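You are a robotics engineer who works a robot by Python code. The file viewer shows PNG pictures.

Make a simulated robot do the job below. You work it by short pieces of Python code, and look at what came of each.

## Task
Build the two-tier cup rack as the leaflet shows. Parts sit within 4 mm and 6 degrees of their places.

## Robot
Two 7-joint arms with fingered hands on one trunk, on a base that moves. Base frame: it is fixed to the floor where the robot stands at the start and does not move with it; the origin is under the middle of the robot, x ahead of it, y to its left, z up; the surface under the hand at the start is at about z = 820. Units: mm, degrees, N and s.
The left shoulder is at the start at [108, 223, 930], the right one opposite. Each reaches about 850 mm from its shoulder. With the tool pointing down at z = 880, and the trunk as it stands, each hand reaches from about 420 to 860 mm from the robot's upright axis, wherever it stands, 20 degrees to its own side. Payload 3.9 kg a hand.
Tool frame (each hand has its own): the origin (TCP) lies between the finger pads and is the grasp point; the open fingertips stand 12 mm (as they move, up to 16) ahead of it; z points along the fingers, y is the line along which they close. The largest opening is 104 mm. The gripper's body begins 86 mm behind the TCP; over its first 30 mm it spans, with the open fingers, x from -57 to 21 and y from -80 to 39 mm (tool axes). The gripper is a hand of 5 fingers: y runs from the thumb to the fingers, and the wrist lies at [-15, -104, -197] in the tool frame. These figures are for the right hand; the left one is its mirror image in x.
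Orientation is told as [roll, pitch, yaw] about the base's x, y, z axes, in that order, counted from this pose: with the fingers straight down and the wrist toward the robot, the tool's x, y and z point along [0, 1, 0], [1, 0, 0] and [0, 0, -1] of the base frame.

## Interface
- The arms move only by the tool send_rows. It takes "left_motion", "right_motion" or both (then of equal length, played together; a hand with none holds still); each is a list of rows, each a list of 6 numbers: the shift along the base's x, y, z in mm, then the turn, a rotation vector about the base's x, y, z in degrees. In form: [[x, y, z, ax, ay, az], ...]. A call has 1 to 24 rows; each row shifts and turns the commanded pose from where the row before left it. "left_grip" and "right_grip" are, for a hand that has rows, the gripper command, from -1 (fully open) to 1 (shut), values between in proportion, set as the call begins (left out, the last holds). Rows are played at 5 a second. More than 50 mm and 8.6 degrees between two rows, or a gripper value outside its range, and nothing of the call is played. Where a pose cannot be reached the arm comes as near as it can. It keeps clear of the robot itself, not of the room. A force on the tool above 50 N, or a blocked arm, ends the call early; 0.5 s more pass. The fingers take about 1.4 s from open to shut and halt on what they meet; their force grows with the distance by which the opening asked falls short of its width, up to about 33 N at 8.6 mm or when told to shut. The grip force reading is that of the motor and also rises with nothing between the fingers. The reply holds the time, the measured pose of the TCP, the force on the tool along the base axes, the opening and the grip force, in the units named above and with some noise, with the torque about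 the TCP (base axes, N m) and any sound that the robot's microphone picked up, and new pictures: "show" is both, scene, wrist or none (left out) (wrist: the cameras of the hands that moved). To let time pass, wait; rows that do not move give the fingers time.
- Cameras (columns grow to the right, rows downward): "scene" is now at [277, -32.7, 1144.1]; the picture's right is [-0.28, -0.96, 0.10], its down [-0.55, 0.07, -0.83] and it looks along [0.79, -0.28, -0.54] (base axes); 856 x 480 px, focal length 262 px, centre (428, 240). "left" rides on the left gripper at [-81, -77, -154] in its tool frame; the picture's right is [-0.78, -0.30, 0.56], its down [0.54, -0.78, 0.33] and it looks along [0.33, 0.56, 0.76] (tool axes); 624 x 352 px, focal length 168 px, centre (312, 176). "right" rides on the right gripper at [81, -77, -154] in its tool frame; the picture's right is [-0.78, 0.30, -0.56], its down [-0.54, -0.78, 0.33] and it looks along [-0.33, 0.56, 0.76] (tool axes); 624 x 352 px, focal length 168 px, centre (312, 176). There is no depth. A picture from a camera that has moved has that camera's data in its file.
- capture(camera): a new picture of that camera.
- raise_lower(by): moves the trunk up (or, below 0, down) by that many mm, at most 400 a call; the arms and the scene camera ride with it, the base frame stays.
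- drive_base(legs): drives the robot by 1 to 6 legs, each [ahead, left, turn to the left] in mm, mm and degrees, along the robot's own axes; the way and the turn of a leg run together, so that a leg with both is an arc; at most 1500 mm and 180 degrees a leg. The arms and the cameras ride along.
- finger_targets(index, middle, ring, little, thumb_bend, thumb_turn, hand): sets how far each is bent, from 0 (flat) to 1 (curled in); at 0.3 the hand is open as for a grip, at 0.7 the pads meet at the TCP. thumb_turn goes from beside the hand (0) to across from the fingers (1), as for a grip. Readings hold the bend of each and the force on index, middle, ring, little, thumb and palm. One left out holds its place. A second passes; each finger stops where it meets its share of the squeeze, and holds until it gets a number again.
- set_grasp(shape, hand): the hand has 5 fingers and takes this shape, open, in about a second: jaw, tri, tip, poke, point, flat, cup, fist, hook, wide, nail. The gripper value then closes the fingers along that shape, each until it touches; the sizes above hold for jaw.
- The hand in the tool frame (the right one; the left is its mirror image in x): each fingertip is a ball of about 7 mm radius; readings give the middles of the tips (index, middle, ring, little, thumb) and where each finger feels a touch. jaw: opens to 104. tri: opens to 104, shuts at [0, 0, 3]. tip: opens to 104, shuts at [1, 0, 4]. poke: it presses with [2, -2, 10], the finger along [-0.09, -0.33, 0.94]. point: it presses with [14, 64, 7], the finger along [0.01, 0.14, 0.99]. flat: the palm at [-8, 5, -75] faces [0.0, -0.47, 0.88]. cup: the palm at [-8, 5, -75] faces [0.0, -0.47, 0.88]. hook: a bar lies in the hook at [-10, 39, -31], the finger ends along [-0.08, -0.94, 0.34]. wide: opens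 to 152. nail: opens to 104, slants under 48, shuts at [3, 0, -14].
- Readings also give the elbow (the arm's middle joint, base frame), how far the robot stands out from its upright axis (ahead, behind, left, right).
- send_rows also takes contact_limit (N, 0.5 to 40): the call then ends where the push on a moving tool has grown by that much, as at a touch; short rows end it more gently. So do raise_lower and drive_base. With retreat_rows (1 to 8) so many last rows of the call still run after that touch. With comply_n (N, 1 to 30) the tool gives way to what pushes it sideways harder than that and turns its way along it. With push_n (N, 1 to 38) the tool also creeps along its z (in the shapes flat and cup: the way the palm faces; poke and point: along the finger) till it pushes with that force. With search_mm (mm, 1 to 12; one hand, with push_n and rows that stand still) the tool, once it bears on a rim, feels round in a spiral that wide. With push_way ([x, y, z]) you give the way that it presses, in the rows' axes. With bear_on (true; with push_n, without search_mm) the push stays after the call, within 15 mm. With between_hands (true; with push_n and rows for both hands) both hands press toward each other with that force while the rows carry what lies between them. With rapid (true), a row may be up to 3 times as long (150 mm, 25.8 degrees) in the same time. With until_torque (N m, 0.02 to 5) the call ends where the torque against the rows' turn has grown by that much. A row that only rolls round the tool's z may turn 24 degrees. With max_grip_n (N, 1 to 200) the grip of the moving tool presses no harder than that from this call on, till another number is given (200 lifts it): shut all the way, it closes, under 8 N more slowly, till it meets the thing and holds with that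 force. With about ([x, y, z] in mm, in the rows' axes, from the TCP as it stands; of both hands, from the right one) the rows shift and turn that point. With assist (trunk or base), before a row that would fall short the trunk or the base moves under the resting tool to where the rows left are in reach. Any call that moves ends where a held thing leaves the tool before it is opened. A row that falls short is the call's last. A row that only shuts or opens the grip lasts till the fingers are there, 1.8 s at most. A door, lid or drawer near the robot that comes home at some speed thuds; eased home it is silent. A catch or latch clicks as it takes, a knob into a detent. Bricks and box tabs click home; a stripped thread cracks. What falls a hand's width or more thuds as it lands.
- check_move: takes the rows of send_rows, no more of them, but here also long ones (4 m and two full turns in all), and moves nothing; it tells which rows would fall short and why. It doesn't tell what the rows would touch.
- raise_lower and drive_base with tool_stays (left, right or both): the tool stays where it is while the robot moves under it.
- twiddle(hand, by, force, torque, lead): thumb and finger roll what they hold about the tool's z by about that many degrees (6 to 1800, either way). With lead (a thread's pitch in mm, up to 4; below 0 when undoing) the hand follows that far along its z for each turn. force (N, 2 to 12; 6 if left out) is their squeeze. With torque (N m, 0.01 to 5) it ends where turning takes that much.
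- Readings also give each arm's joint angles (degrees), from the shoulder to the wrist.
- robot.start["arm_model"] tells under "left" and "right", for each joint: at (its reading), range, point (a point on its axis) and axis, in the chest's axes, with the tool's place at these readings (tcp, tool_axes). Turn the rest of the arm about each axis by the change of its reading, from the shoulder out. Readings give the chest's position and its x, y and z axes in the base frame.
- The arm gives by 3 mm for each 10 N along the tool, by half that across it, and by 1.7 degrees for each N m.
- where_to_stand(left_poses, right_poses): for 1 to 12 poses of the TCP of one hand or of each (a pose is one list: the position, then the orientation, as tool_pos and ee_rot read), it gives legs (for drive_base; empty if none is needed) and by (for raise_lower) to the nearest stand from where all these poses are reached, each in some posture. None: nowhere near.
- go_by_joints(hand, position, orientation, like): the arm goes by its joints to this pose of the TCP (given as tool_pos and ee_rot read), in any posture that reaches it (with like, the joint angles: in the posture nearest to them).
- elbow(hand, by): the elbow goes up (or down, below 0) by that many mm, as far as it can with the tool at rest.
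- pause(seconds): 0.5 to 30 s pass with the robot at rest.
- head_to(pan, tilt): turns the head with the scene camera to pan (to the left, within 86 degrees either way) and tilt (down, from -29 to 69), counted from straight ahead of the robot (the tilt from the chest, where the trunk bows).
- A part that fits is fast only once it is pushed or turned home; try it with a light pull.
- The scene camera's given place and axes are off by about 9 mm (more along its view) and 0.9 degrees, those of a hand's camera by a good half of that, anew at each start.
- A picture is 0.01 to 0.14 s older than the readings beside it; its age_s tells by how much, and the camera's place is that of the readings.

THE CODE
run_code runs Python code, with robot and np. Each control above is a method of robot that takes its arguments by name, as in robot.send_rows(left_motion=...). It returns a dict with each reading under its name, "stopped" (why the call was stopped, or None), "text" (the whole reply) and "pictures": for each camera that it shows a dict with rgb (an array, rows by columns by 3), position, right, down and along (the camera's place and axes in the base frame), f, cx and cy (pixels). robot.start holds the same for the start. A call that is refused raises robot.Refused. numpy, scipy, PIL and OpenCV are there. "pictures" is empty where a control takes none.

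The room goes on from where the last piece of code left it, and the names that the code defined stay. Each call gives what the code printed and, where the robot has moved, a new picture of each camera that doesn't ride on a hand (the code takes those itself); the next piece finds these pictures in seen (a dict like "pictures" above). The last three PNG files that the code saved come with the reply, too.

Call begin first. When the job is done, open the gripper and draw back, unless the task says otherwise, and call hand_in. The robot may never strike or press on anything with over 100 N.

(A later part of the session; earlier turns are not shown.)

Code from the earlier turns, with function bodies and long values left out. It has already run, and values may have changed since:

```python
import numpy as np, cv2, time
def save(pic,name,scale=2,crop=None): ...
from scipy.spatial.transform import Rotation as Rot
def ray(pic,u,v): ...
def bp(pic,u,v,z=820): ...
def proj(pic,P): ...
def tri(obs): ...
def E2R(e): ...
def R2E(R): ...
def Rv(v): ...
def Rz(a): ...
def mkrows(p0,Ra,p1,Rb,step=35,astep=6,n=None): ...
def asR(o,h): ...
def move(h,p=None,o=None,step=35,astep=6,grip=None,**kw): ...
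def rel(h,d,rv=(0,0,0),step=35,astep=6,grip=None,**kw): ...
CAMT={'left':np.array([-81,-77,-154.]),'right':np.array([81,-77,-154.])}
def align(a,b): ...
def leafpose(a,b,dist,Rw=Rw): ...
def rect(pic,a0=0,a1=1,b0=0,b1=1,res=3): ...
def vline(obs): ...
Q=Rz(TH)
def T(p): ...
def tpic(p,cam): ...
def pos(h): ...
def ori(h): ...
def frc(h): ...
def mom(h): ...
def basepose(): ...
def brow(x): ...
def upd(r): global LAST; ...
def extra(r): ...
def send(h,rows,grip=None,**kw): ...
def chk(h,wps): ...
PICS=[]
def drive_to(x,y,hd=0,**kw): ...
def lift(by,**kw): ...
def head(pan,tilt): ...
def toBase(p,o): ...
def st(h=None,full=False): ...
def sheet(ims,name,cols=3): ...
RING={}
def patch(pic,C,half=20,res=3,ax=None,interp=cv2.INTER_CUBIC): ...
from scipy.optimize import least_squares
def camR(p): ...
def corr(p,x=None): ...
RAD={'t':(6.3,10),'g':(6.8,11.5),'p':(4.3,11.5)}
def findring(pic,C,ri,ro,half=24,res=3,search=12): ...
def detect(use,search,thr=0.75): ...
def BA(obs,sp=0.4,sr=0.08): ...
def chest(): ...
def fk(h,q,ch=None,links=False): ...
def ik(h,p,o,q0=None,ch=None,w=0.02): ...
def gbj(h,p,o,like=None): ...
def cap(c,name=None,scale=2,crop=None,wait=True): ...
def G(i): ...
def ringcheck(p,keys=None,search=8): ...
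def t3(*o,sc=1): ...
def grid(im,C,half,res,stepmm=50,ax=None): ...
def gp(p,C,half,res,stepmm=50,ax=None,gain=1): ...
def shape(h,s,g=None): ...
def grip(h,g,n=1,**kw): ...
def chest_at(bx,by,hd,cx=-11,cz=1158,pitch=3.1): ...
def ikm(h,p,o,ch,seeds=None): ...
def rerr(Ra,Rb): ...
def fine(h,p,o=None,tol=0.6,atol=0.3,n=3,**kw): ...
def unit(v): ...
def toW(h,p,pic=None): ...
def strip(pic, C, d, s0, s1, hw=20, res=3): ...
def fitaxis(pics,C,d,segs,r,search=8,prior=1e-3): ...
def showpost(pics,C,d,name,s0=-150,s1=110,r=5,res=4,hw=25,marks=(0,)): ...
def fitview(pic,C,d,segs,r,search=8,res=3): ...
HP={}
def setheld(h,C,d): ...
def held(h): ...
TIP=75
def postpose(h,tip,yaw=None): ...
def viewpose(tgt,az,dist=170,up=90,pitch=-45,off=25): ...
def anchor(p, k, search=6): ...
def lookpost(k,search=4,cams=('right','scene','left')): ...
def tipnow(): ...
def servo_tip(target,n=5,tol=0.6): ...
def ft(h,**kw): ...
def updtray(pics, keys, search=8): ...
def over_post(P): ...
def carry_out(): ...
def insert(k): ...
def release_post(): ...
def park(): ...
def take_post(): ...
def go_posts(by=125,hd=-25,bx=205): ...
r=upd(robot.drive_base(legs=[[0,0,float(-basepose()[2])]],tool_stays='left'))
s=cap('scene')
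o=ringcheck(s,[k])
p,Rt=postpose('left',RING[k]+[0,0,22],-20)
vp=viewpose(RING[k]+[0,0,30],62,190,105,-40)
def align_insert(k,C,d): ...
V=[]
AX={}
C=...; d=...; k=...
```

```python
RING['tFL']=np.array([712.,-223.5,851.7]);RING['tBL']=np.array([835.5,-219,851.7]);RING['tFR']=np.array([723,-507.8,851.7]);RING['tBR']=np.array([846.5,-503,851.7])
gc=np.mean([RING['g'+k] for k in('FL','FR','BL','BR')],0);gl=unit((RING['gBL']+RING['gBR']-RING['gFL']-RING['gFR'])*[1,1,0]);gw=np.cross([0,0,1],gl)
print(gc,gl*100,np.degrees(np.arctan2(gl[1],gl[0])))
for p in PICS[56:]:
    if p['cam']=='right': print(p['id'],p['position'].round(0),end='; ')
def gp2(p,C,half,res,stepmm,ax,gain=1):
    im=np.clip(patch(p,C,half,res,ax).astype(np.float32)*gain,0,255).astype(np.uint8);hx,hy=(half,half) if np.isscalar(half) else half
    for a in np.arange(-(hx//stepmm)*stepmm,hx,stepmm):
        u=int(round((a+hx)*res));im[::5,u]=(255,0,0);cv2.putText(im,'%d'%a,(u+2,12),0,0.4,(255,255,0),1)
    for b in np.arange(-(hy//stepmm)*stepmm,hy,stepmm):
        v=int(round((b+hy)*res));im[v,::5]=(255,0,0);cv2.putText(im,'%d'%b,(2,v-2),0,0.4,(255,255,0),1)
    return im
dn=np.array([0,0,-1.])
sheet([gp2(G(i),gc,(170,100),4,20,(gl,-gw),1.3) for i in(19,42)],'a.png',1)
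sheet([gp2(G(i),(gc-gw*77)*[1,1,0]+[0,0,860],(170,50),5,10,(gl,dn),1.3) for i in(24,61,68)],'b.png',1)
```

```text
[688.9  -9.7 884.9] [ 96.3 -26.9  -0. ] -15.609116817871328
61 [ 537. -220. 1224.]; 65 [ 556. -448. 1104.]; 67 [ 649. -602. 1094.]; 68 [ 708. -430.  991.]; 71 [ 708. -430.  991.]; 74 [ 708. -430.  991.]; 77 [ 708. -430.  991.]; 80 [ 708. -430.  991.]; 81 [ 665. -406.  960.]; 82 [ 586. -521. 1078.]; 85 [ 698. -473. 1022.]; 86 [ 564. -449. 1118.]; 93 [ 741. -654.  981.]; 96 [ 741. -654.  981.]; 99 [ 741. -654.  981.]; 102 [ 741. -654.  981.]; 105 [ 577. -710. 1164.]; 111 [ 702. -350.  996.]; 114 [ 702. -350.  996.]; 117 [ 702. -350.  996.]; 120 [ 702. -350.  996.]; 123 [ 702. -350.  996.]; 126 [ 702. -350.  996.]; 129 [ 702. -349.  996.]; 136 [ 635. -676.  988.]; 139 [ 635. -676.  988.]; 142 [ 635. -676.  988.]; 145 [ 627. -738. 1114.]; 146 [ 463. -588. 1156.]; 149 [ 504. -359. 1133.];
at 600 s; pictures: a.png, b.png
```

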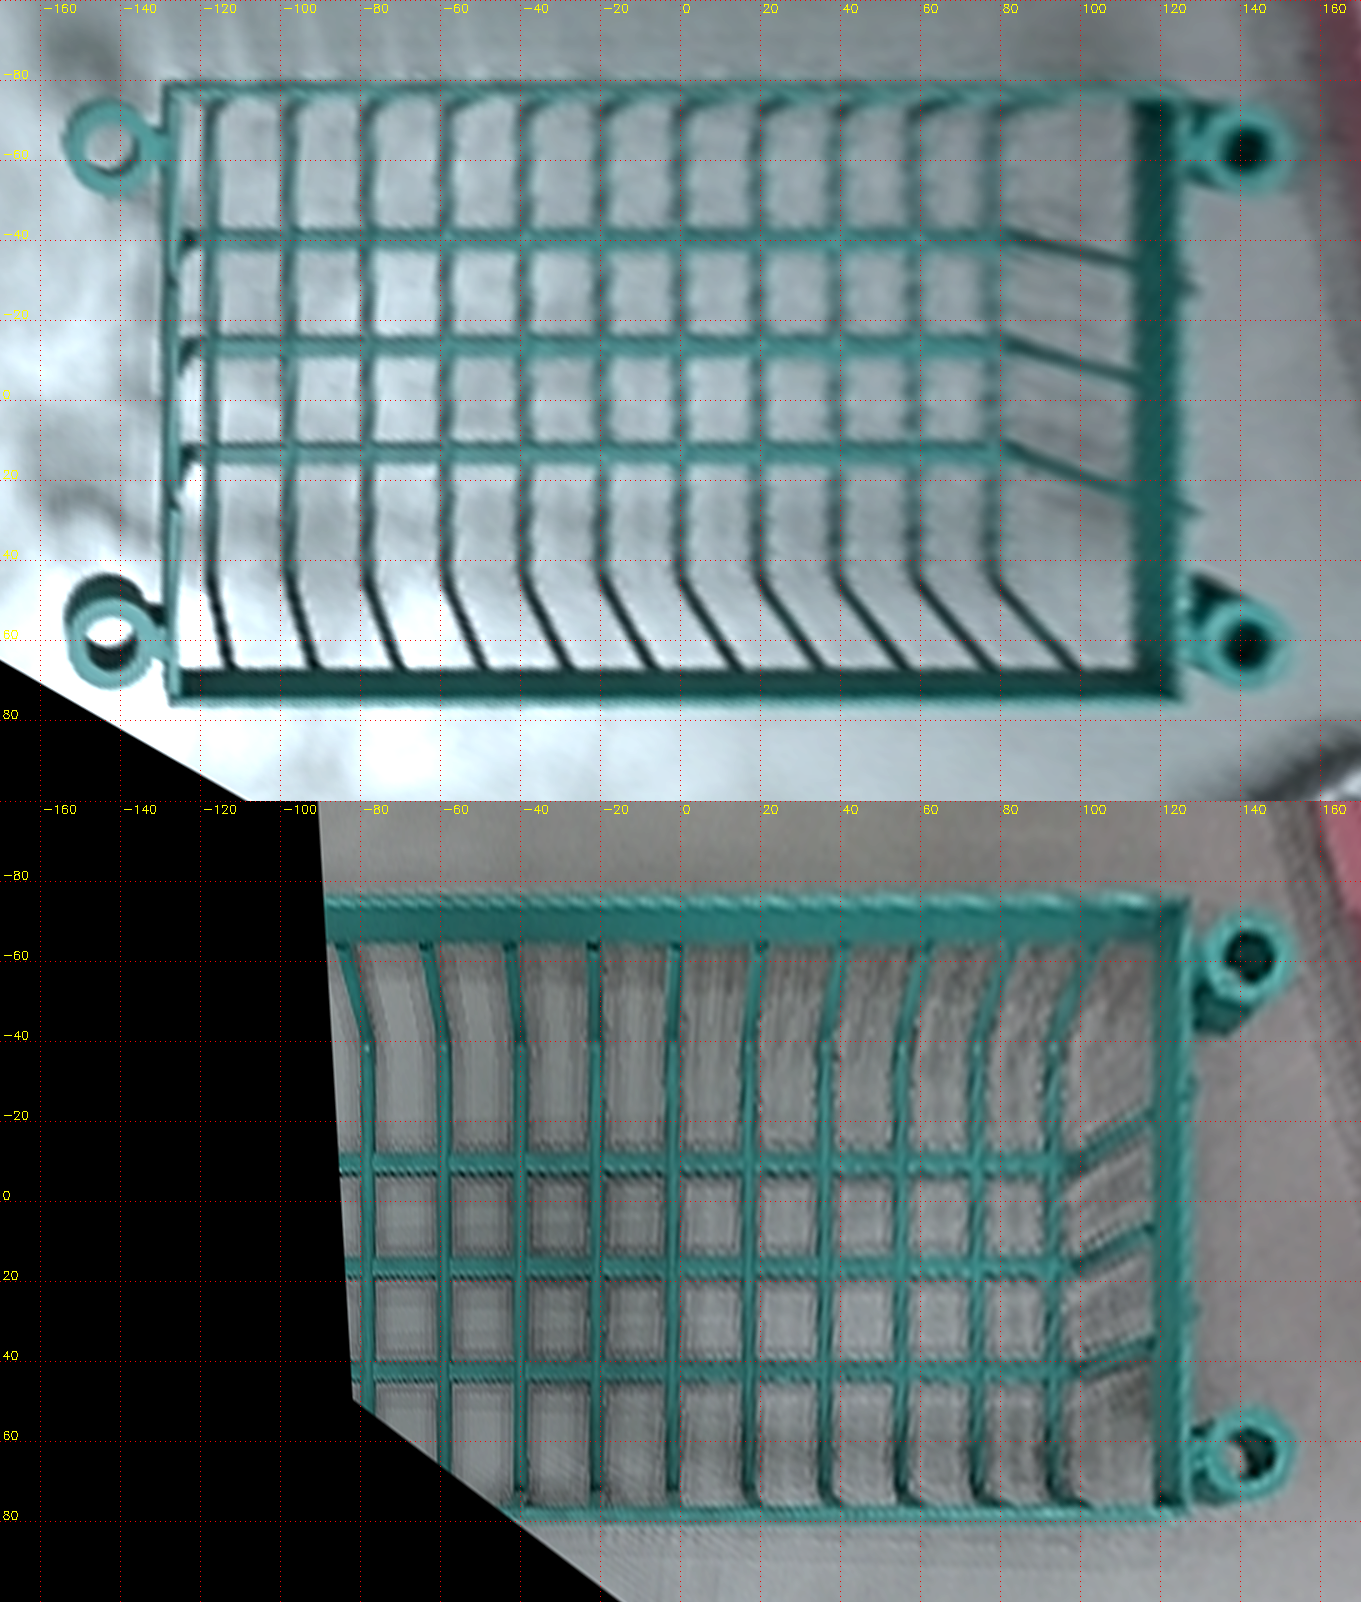

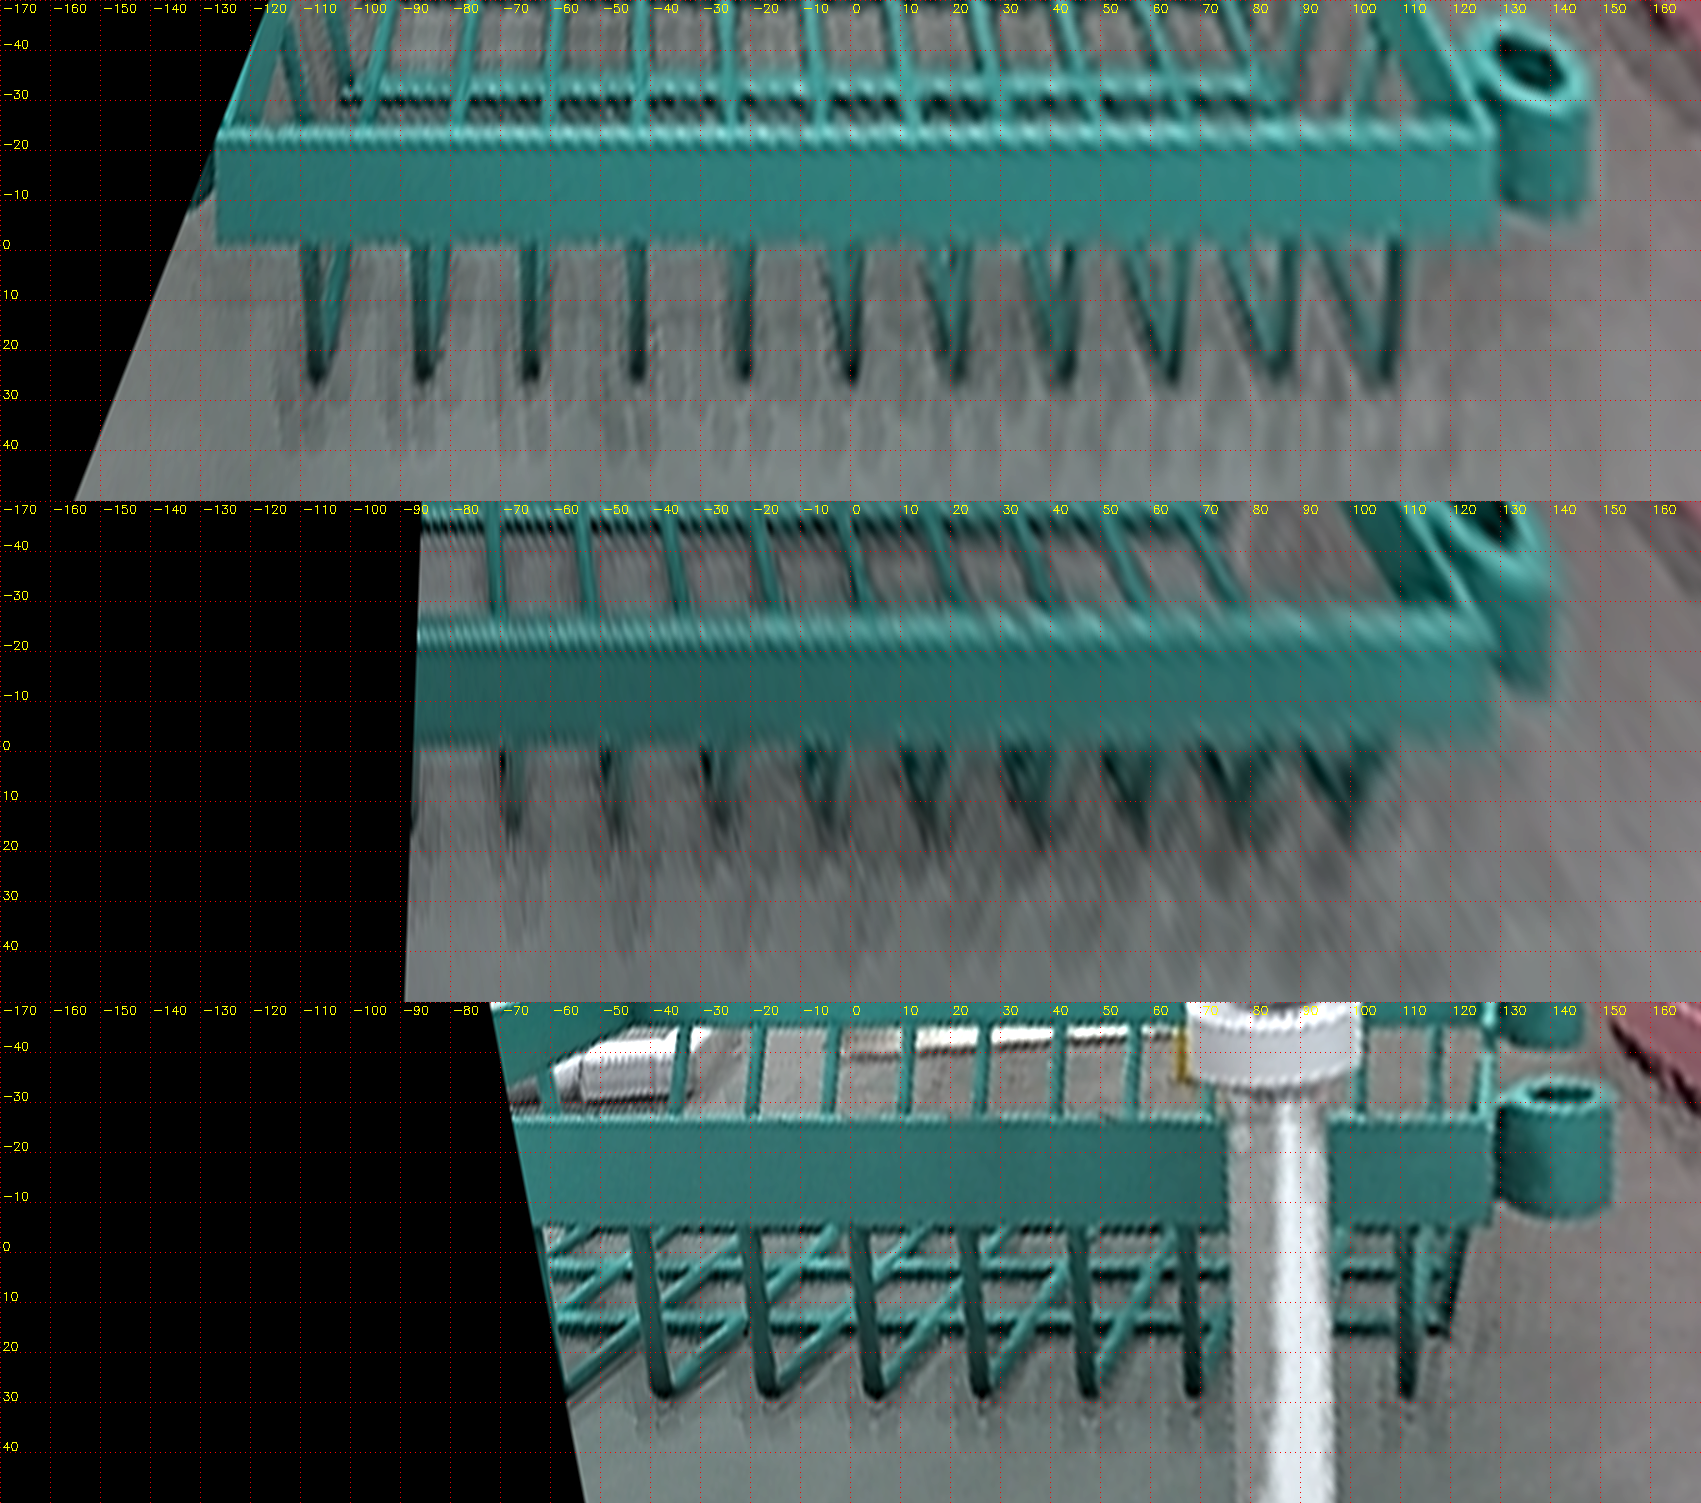

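```python
move('right',[620,-560,1180],[0,-35,0]);move('right',[620,-790,1220],[0,-25,10]);move('left',[680,-290,1220],[0,-10,0]);st()
drive_to(165,-60,0);st()
head(0,45)
s=cap('scene');ringcheck(s,[k for k in RING if k[0]!='t'])
```

```text
left pos [ 683.3 -290.2 1221.1] rot [ -0.2 -10.   -0.1] F [-0.1 -0.3  0.1] M [-0.01, 0.01, 0.01] w 31.1 gf 0.0 ff [0.0, 0.0, 0.0, 0.0, 0.0, 0.0] J [ 76.  46. -41. 109.  53. -98.  42.] elb [ 410.  -82. 1206.]
right pos [ 618.2 -792.  1220.9] rot [  0.1 -24.7   9.7] F [ 0.9 -0.2 -0.1] M [-0.01, -0.01, -0.01] w 43.5 gf 0.0 ff [0.1, 0.0, 0.1, 0.0, 0.0, 0.1] J [ 49.  46.  -8. 130.  50. -96.  30.] elb [ 363. -990. 1110.]
base [170.3 -56.8  -0.6]
left pos [ 686.   177.8 1221.9] rot [ -0.1 -10.1  -0.5] F [-0.1 -0.  -1.7] M [0.0, 0.02, 0.01] w 31.1 gf 0.1 ff [0.1, 0.0, 0.0, 0.1, 0.0, 0.0] J [ 76.  46. -41. 109.  53. -98.  42.] elb [ 414.  391. 1206.]
right pos [ 617.8 -322.5 1221.7] rot [  0.2 -24.7   9.5] F [ 0.2 -0.3 -0.6] M [0.01, -0.02, -0.02] w 43.5 gf 0.1 ff [0.1, 0.1, 0.0, 0.1, 0.0, 0.0] J [ 49.  46.  -8. 130.  50. -96.  30.] elb [ 357. -520. 1111.]
{'gFL': [0.1, -0.2], 'gFR': [0.8, -0.2], 'gBL': [-0.2, -0.0], 'gBR': [0.1, 0.1], 'pFL': [-0.8, -0.0], 'pBL': [-1.5, -0.1], 'pFR': [-0.3, -0.1], 'pBR': [-0.4, -0.5]}
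at 611 s; pictures: scene
```

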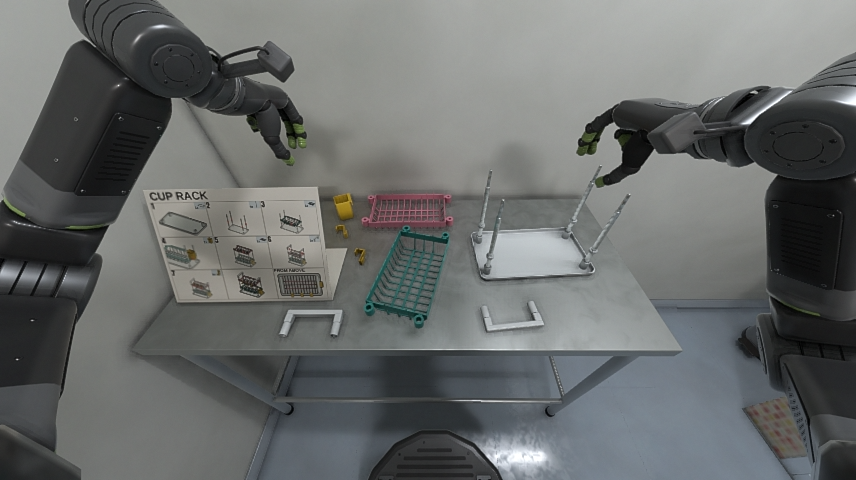

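```python
shape('left','jaw',0.4)
gp_=gc+gw*76.6; yaw0=np.degrees(np.arctan2(gw[1],gw[0]));print(gp_,yaw0)
chk('left',[([700,100,1150],[0,-5,40]),([gp_[0],gp_[1],960],[0,0,yaw0]),([gp_[0],gp_[1],877],[0,0,yaw0]),([765,-7,877],[0,0,2])])
move('left',[700,100,1150],[0,-5,40]);move('left',[gp_[0],gp_[1],960],[0,0,yaw0]);st('left')
move('left',[gp_[0],gp_[1],905],[0,0,yaw0],step=15);fine('left',[gp_[0],gp_[1],905],[0,0,yaw0])
a=cap('left','a.png');ringcheck(a,['gFL','gFR','gBL','gBR'])
r=rel('left',[0,0,-27],step=4,contact_limit=3);st('left',True)
```

```text
[709.5  64.1 884.9] 74.39088318212868
every row is in reach
left pos [710.   63.  957.1] rot [-0.1 -0.1 74.3] F [-0.8  0.7 -0.6] M [0.04, 0.0, -0.02] w 30.7 gf 0.0 ff [0.0, 0.1, 0.0, 0.0, 0.0, 0.0] J [  86.   13. -100.   73.   62. -104.  134.] elb [ 503.  217. 1219.]
{'gFL': [-1.6, 2.0], 'gBL': [-0.3, 2.4]}
left pos [708.2  64.6 879.1] rot [ 0.1  0.1 74.4] F [ 0.3  0.1 -0.8] M [-0.02, -0.02, -0.03] w 30.7 gf 0.1 ff [0.0, 0.0, 0.0, 0.0, 0.1, 0.1] J [  78.   11. -103.   66.   58.  -97.  135.] elb [ 493.  201. 1176.]
   tips [[-5.3, 22.8, 4.2], [10.5, 22.1, 4.1], [28.1, 23.0, 0.2], [42.5, 24.8, -12.8], [0.2, -23.8, 2.3]] bend [0.58, 0.58, 0.58, 0.58, 0.58, 1.0] []
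at 623 s; pictures: scene, a.png
```

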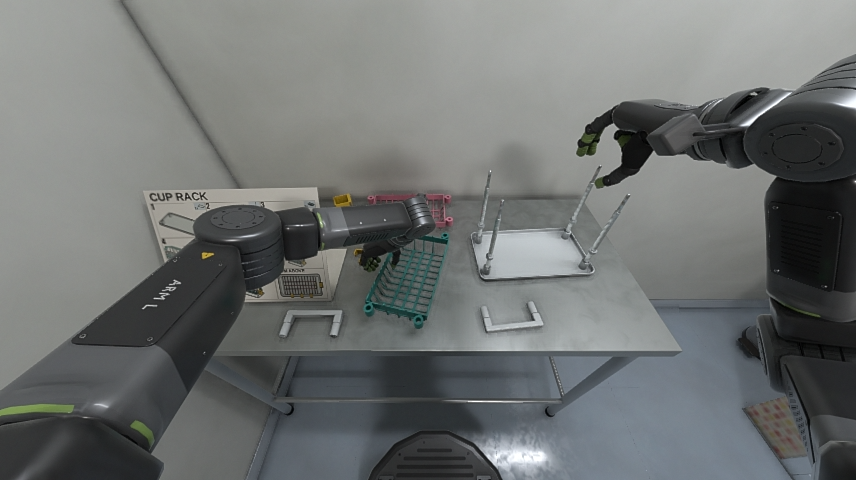

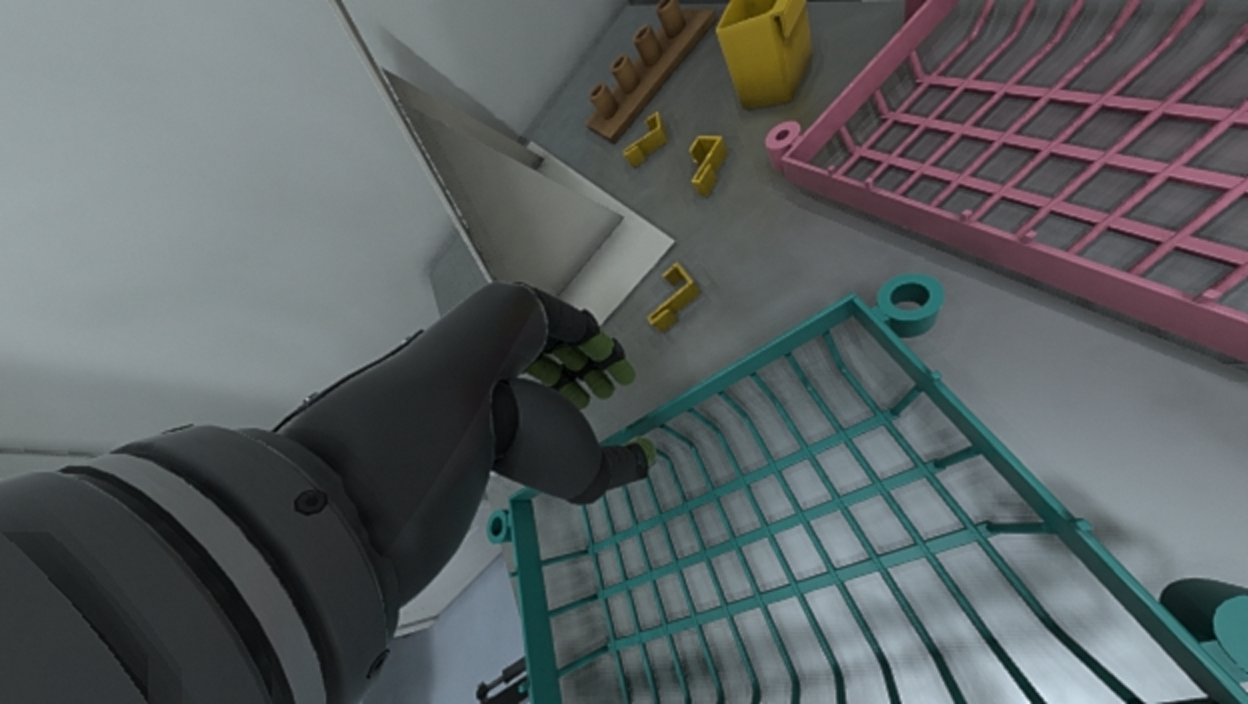

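```python
grip('left',1,max_grip_n=25);grip('left',1,3);st('left',True)
r=send('left',[[0,0,0.1,0,0,-3]]*24,about=(gc-pos('left'))*[1,1,0],contact_limit=8);st('left',True)
s=cap('scene');a=cap('left','a.png')
```

```text
left pos [708.2  64.3 878.9] rot [ 0.1  0.1 74.2] F [-0.3  0.2  0.1] M [0.04, 0.03, 0.01] w 0.0 gf 25.3 ff [14.4, 7.3, 2.0, 0.0, 23.6, 0.0] J [  78.   10. -103.   66.   58.  -97.  135.] elb [ 497.  199. 1175.]
   tips [[-7.1, 7.1, 2.9], [10.1, 5.3, 3.6], [27.2, 2.7, 0.3], [42.3, 2.6, -11.4], [-1.8, -5.9, 2.7]] bend [0.7, 0.71, 0.71, 0.72, 0.7, 1.0] [('left_touch', [[-8.2, 2.6, 4.1], [9.1, 0.0, 4.5], [27.0, -2.0, 0.1], None, [-1.0, -1.2, 2.4]])]
left pos [766.3  -5.2 880.7] rot [0.1 0.3 2.2] F [ 0.  -0.3 -0.9] M [-0.04, -0.03, -0.02] w 0.0 gf 25.2 ff [14.5, 6.7, 1.4, 0.0, 22.6, 0.0] J [  83.   16. -111.   72.   50.  -54.   81.] elb [ 495.  232. 1202.]
   tips [[-2.7, 7.1, 2.9], [11.8, 2.5, 2.9], [27.3, -1.1, -2.0], [42.3, 2.6, -11.4], [0.5, -6.2, 2.1]] bend [0.7, 0.71, 0.72, 0.72, 0.7, 1.0] [('left_touch', [[-4.6, 3.1, 3.9], [10.2, -1.1, 2.6], [25.0, -5.4, -1.7], None, [1.3, -2.2, 2.0]])]
at 633 s; pictures: scene, a.png
```

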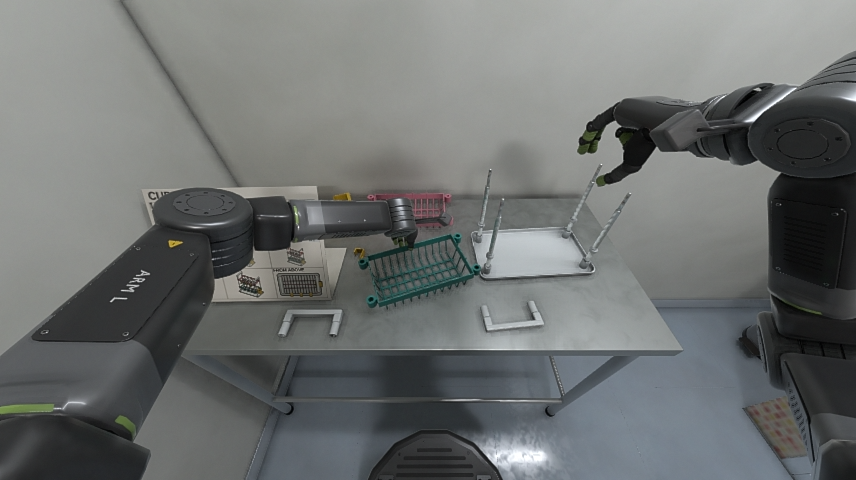

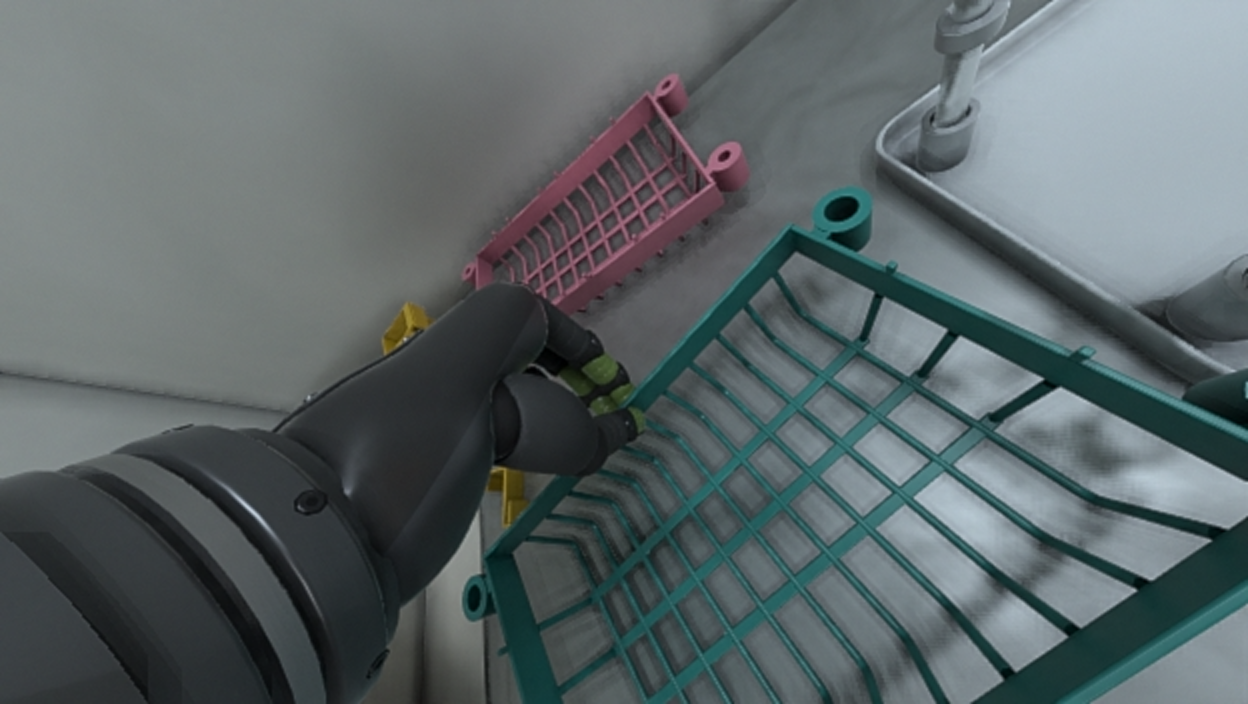

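```python
LOC={'FL':np.array([-62,142.3,0]),'BL':np.array([62,142.3,0]),'FR':np.array([-62,-142.3,0]),'BR':np.array([62,-142.3,0])}
def ring_obs(pic,kind,c,R,search=8,thr=0.7):
    out=[]
    for k,l in LOC.items():
        P=c+R@l
        u=proj(pic,P)
        if (P-pic['position'])@pic['along']<10 or not(3<u[0]<2*pic['cx']-3 and 3<u[1]<2*pic['cy']-3): continue
        uv,sc=findring(pic,P,*RAD[kind],search=search,half=search+13)
        if uv is not None and sc>thr: out.append((pic,k,uv,sc))
    return out
def fit_basket(pics,kind,c,R,search=8,flat=False,thr=0.7):
    for it in range(2):
        ob=sum([ring_obs(p,kind,c,R,search if it==0 else 3,thr) for p in pics],[])
        def f(x):
            Rx=Rv(x[3:])@R;r=[]
            for p,k,uv,sc in ob:
                P=c+x[:3]+Rx@LOC[k];o,d=ray(p,*uv);r+=list(np.cross(P-o,d))
            w=np.array([.01,.01,10,10,10,.01]) if flat else np.array([.01,.01,.03,.05,.05,.01])
            return np.r_[r,x*w]
        s_=least_squares(f,np.zeros(6),loss='soft_l1');c=c+s_.x[:3];R=Rv(s_.x[3:])@R
    res=np.linalg.norm(s_.fun[:-6].reshape(-1,3),axis=1)
    print('basket',c,Rot.from_matrix(R).as_euler('xyz',degrees=True),[(p['cam'][0]+k,round(float(e),1)) for (p,k,uv,sc),e in zip(ob,res)])
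    return c,R
q=[bp(s,*x,884.7) for x in[(372,299),(363,264),(476,267),(458,236)]];print(q)
cG=np.mean(q,0);v=(q[0]+q[1]-q[2]-q[3]);RG=Rz(np.degrees(np.arctan2(v[1],v[0]))-90)
cG,RG=fit_basket([s,a],'g',cG,RG,flat=True)
sheet([gp(s,[590,0,832],(400,120),2,50)],'a.png',1)
```

```text
[array([590.4,  81.7, 884.7]), array([700. , 121.5, 884.7]), array([ 683. , -183. ,  884.7]), array([ 801. , -145.6,  884.7])]
basket [695.5 -30.5 884.7] [ 0.  -0.  19.5] [('sFL', 1.0), ('sBL', 0.7), ('sFR', 0.2), ('sBR', 1.9), ('lBL', 1.3), ('lBR', 1.4)]
at 633 s; pictures: a.png
```

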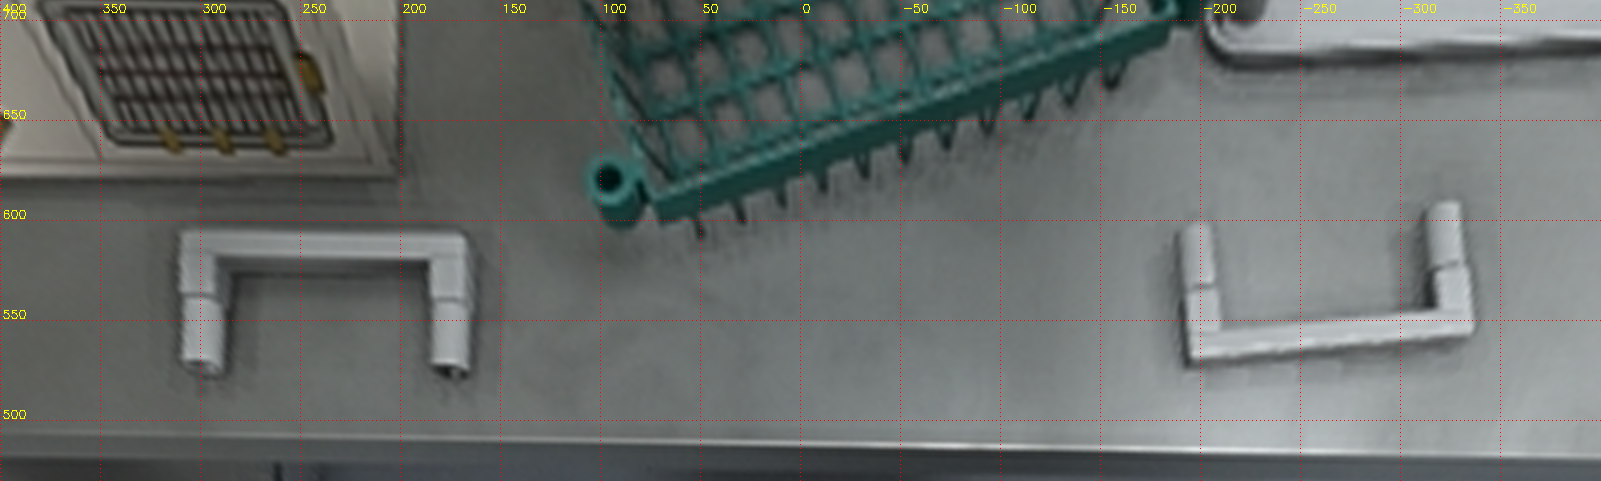

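```python
def slide_to(h,kind,c,R,ct,yt,gain=1.0):
    y=Rot.from_matrix(R).as_euler('xyz',degrees=True)[2]
    dc=np.r_[np.asarray(ct)-c[:2],0];da=(yt-y)*gain
    n=int(min(24,max(2,np.linalg.norm(dc)/5,abs(da)/2)))
    send(h,[np.r_[dc/n,0,0,da/n]]*n,about=(c-pos(h))*[1,1,0],contact_limit=8)
    s=cap('scene');a=cap(h,wait=False)
    c2,R2=fit_basket([s,a],kind,c+dc,Rz(da)@R,search=22,flat=True,thr=0.75)
    return c2,R2
cG,RG=slide_to('left','g',cG,RG,[660,-15],10);st('left')
```

```text
basket [659.8 -15.7 884.7] [ 0.  -0.1 10.4] [('sFL', 0.5), ('sBL', 1.2), ('sFR', 0.4), ('sBR', 1.5), ('lBL', 0.5), ('lBR', 0.3)]
left pos [734.5  -1.7 881.4] rot [-0.1  0.2 -7.4] F [-0.2 -0.3 -1.5] M [0.01, -0.01, 0.03] w 0.0 gf 25.4 ff [14.5, 5.8, 3.0, 0.0, 22.9, 0.0] J [  84.   22. -112.   82.   47.  -50.   78.] elb [ 488.  261. 1207.]
at 635 s; pictures: scene
```

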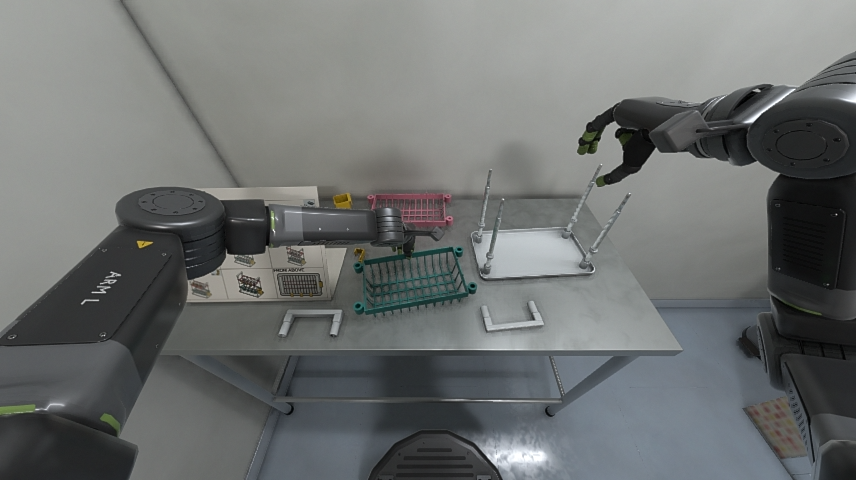

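```python
cG,RG=slide_to('left','g',cG,RG,[618,0],-1);st('left')
grip('left',0.4);rel('left',[0,0,60],step=10)
move('left',[640,120,1080],[0,-5,-30]);st('left')
s=cap('scene');a=cap('left','a.png');cG,RG=fit_basket([s,a],'g',cG,RG,search=15,flat=True)
```

```text
basket [618.9   0.7 884.7] [ 0.  -0.1 -1. ] [('sFL', 0.1), ('sBL', 0.7), ('sFR', 0.1), ('sBR', 0.6), ('lBL', 0.5), ('lBR', 0.6)]
left pos [693.   -1.1 881.4] rot [  0.    0.2 -18.4] F [-0.3 -0.5 -0.5] M [0.02, -0.03, 0.01] w 0.0 gf 24.2 ff [15.3, 4.3, 2.5, 0.0, 22.3, 0.0] J [  85.   26. -114.   92.   44.  -45.   74.] elb [ 480.  288. 1214.]
left pos [ 639.3  121.5 1081.2] rot [  0.   -5.2 -30.3] F [-0.2  0.   0. ] M [-0.03, -0.0, 0.01] w 31.8 gf 0.0 ff [0.1, 0.0, 0.0, 0.0, 0.1, 0.0] J [ 112.   59. -114.  117.   74.  -44.   37.] elb [ 354.  432. 1314.]
basket [619.8   0.2 884.7] [ 0.  -0.1 -1.2] [('sFL', 0.9), ('sBL', 1.1), ('sFR', 0.3), ('sBR', 0.8), ('lFL', 0.5), ('lBL', 1.3), ('lFR', 0.5), ('lBR', 0.5)]
at 643 s; pictures: scene, a.png
```

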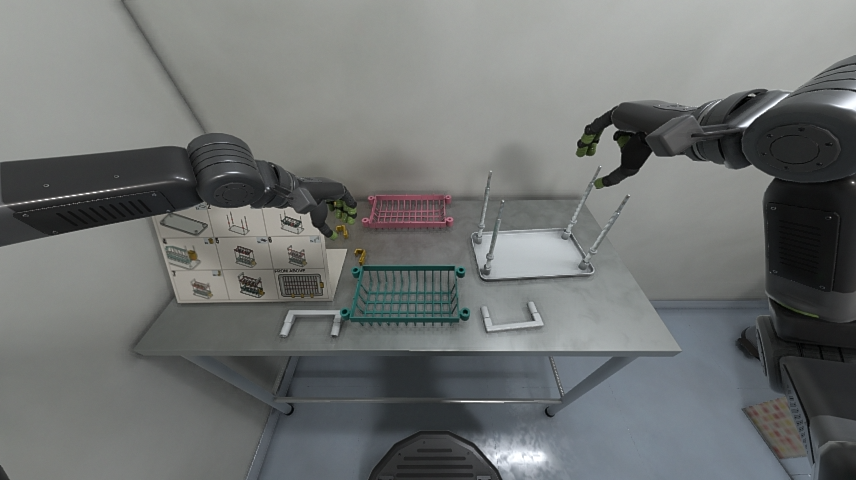

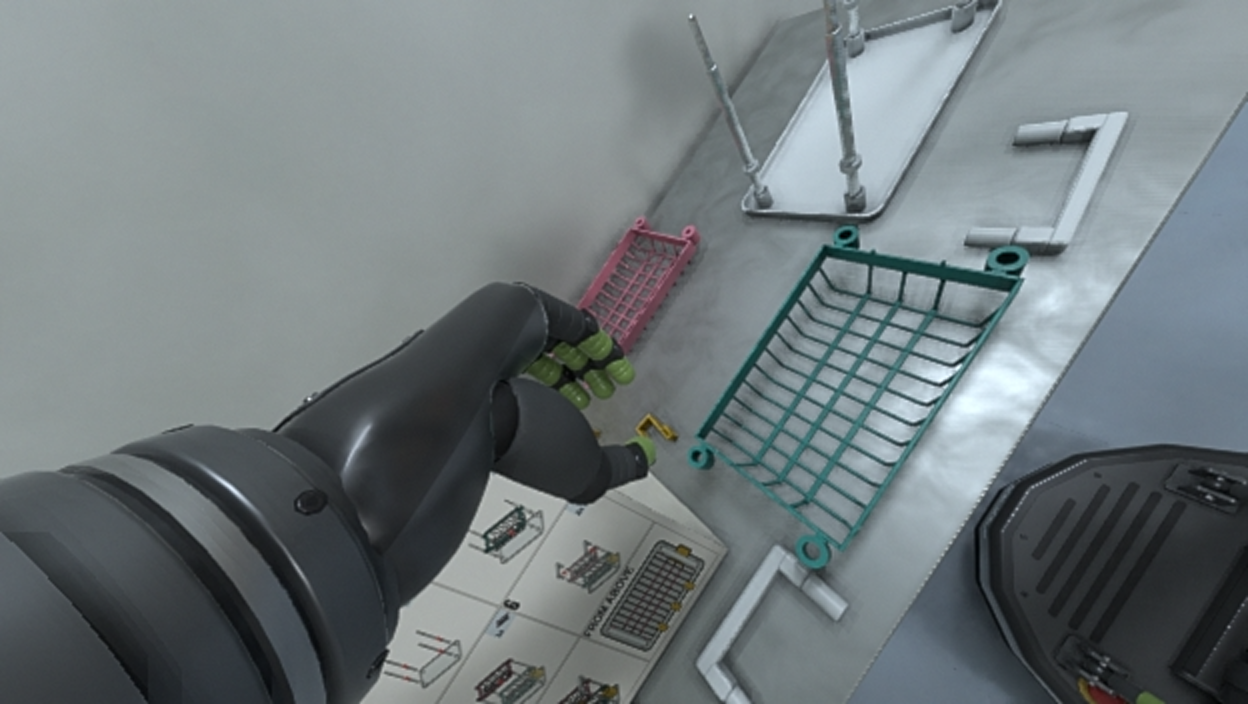

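```python
def gposes(c,R,z):
    y=Rot.from_matrix(R).as_euler('xyz',degrees=True)[2]
    return {'left':(np.r_[(c+R@[-15,126.6,0])[:2],z],E2R([0,0,y-90])),'right':(np.r_[(c+R@[-15,-126.6,0])[:2],z],E2R([0,0,y+90]))}
seeds=[[90,30,-60,90,90,-80,0],[80,40,-80,90,90,-50,0],[110,60,-100,100,100,-60,0]]
cR_=np.array([779.3,-363.4,0]);RR=Rz(2.2)
for (bx,by),c,R in[((100,0),cG,RG),((200,-363),cR_,RR)]:
    ch=chest_at(bx,by,0,-25,1251,0)
    for z in(878,1160):
        for h,(p,Rt) in gposes(c,R,z).items():
            q,e=ikm(h,p,Rt,ch,seeds);L=fk(h,q,ch,True)[2];print(h,p,q.round(0),round(e,1),'elb',L[3].round(0),'wr',L[5].round(0))
move('left',[600,140,1150],[0,-5,-45])
drive_to(100,0,0);st()
```

```text
left [607.3 127.1 878. ] [ 57.  31. -64.  69.  95. -69. -66.] 0.0 elb [ 361.  378. 1101.] wr [ 625.  231. 1075.]
right [ 602.2 -126.   878. ] [ 56.  33. -64.  72.  94. -67. -63.] 0.0 elb [ 355. -384. 1101.] wr [ 615. -231. 1075.]
left [ 607.3  127.1 1160. ] [ 82.  32. -55.  75. 103. -93. -45.] 0.0 elb [ 399.  382. 1223.] wr [ 624.  231. 1357.]
right [ 602.2 -126.  1160. ] [ 82.  33. -55.  78. 103. -91. -42.] 0.0 elb [ 394. -388. 1222.] wr [ 615. -231. 1357.]
left [ 759.5 -237.5  878. ] [ 61.  23. -62.  51.  95. -71. -72.] 0.0 elb [ 488.  -29. 1110.] wr [ 770. -133. 1075.]
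right [ 769.2 -490.5  878. ] [ 63.  19. -61.  42.  95. -75. -81.] 0.0 elb [ 499. -673. 1118.] wr [ 788. -594. 1075.]
left [ 759.5 -237.5 1160. ] [ 86.  25. -57.  59. 100. -93. -52.] 0.0 elb [ 517.  -17. 1239.] wr [ 770. -133. 1357.]
right [ 769.2 -490.5 1160. ] [ 87.  22. -56.  51. 100. -96. -60.] 0.0 elb [ 523. -691. 1247.] wr [ 788. -594. 1357.]
base [96.6 -5.6 -0.2]
left pos [ 531.6  196.2 1148.2] rot [ -0.   -5.2 -44.5] F [-0.3 -0.6  0.4] M [0.02, -0.03, 0.01] w 31.8 gf 0.0 ff [0.1, 0.0, 0.0, 0.0, 0.0, 0.1] J [ 118.   66. -107.  117.  100.  -51.    6.] elb [ 240.  513. 1316.]
right pos [ 551.5 -261.3 1221.3] rot [  0.1 -24.6   9.9] F [-0.  -0.2 -0.3] M [0.03, -0.01, 0.01] w 43.5 gf 0.0 ff [0.1, 0.0, 0.0, 0.0, 0.0, 0.0] J [ 48.  46.  -8. 131.  50. -96.  30.] elb [ 291. -463. 1111.]
at 647 s; pictures: scene
```

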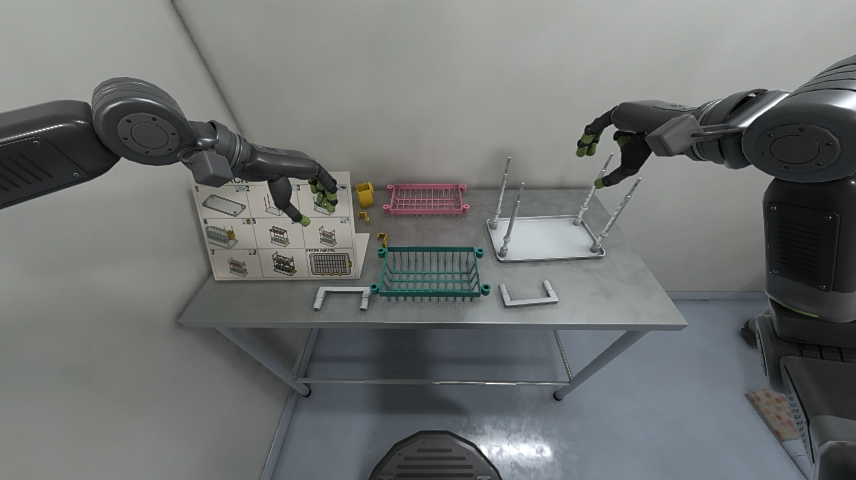

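```python
shape('right','jaw',0.4)
gp_=gposes(cG,RG,1150)
move('left',*gp_['left']);st('left')
r=upd(robot.elbow(hand='left',by=-80));extra(r);st('left')
move('right',[590,-170,1180],[0,-10,45]);move('right',*gp_['right']);st('right')
```

```text
left pos [ 607.4  126.7 1150.3] rot [  0.1   0.1 -91.3] F [-0.3 -0.4  0.7] M [-0.09, 0.01, -0.02] w 31.8 gf 0.0 ff [0.1, 0.0, 0.0, 0.0, 0.0, 0.1] J [104.  37. -95.  75. 130. -74. -56.] elb [ 375.  401. 1314.]
left pos [ 607.   127.  1150.3] rot [  0.1   0.1 -91.2] F [ 0.2 -0.5 -1.3] M [-0.0, 0.03, 0.0] w 31.8 gf 0.0 ff [0.1, 0.0, 0.1, 0.0, 0.0, 0.0] J [ 86.  34. -64.  75. 109. -88. -48.] elb [ 386.  390. 1243.]
right pos [ 604.8 -124.3 1149.9] rot [-0.  -0.1 88.8] F [-0.2  0.   0.2] M [-0.04, -0.03, -0.02] w 31.7 gf 0.1 ff [0.0, 0.1, 0.1, 0.0, 0.1, 0.0] J [  72.   25.  -36.   78.   88. -102.  -41.] elb [ 397. -354. 1171.]
at 659 s; pictures: scene
```

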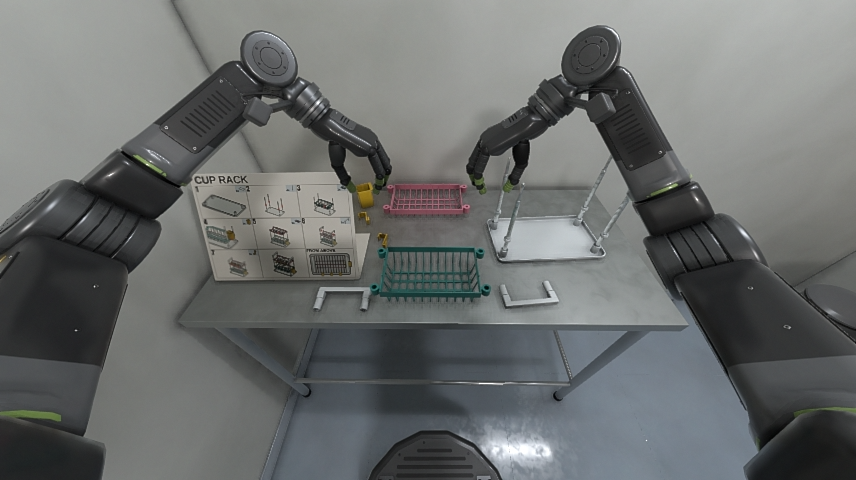

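```python
r=upd(robot.elbow(hand='right',by=60));extra(r)
def send2(rl,rr,gl=None,gr=None,**kw):
    for k in('about','push_way'):
        if k in kw: kw[k]=[float(v) for v in Q@np.asarray(kw[k],float)]
    for i in range(0,len(rl),24):
        a=dict(left_motion=[brow(x) for x in rl[i:i+24]],right_motion=[brow(x) for x in rr[i:i+24]])
        if gl is not None: a['left_grip']=float(gl)
        if gr is not None: a['right_grip']=float(gr)
        r=upd(robot.send_rows(**a,**kw));extra(r)
        if r['stopped']: print('STOP',r['stopped']);break
    return r
def move2(T2,step=25,astep=4,hold=0,**kw):
    n=max(len(mkrows(pos(h),ori(h),*T2[h],step,astep)) for h in T2)
    rows={h:mkrows(pos(h),ori(h),*T2[h],n=n)+[[0]*6]*hold for h in T2}
    return send2(rows['left'],rows['right'],**kw)
def rel2(d,step=20,**kw):
    d=np.asarray(d,float);n=max(1,int(np.ceil(np.linalg.norm(d)/step)));rows=[np.r_[d/n,0,0,0]]*n
    return send2(rows,rows,**kw)
move2(gposes(cG,RG,1000));st()
move2(gposes(cG,RG,915),step=15,contact_limit=5)
a=cap('left','a.png');b=cap('right','b.png',wait=False);s=cap('scene',wait=False)
cG,RG=fit_basket([a,b,s],'g',cG,RG,flat=True)
move2(gposes(cG,RG,915),hold=1);st()
```

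```text
left pos [ 609.5  125.5 1000.3] rot [  0.1   0.1 -91.3] F [-0.2 -0.1 -0.6] M [0.01, -0.01, -0.01] w 31.8 gf 0.1 ff [0.0, 0.0, 0.0, 0.0, 0.0, 0.0] J [ 70.  36. -66.  77. 102. -76. -56.] elb [ 371.  394. 1165.]
right pos [ 599.7 -127.4  999.5] rot [ 0.2 -0.1 88.7] F [-0.3 -0.5 -0.3] M [-0.01, -0.01, 0.0] w 31.7 gf 0.1 ff [0.0, 0.0, 0.0, 0.1, 0.1, 0.0] J [ 68.  36. -64.  81.  99. -75. -51.] elb [ 367. -408. 1156.]
basket [618.    1.4 884.8] [ 0.1 -0.1 -1.4] [('lFR', 1.0), ('lBR', 1.5), ('rFL', 0.5), ('rBL', 1.0), ('rFR', 2.3), ('sFL', 1.0), ('sFR', 1.8)]
left pos [605.9 129.3 915.7] rot [ -0.1   0.1 -91.2] F [-0.3 -0.7  0. ] M [-0.0, 0.01, -0.01] w 31.8 gf 0.1 ff [0.1, 0.0, 0.0, 0.0, 0.0, 0.0] J [ 63.  34. -68.  73. 100. -70. -63.] elb [ 363.  391. 1131.]
right pos [ 600.2 -124.1  915.4] rot [-0.4  0.4 88.7] F [0.1 0.1 0.1] M [0.0, 0.0, 0.02] w 31.7 gf 0.1 ff [0.0, 0.0, 0.0, 0.1, 0.0, 0.0] J [ 61.  34. -66.  76.  95. -68. -57.] elb [ 359. -398. 1122.]
at 667 s; pictures: scene, a.png, b.png
```

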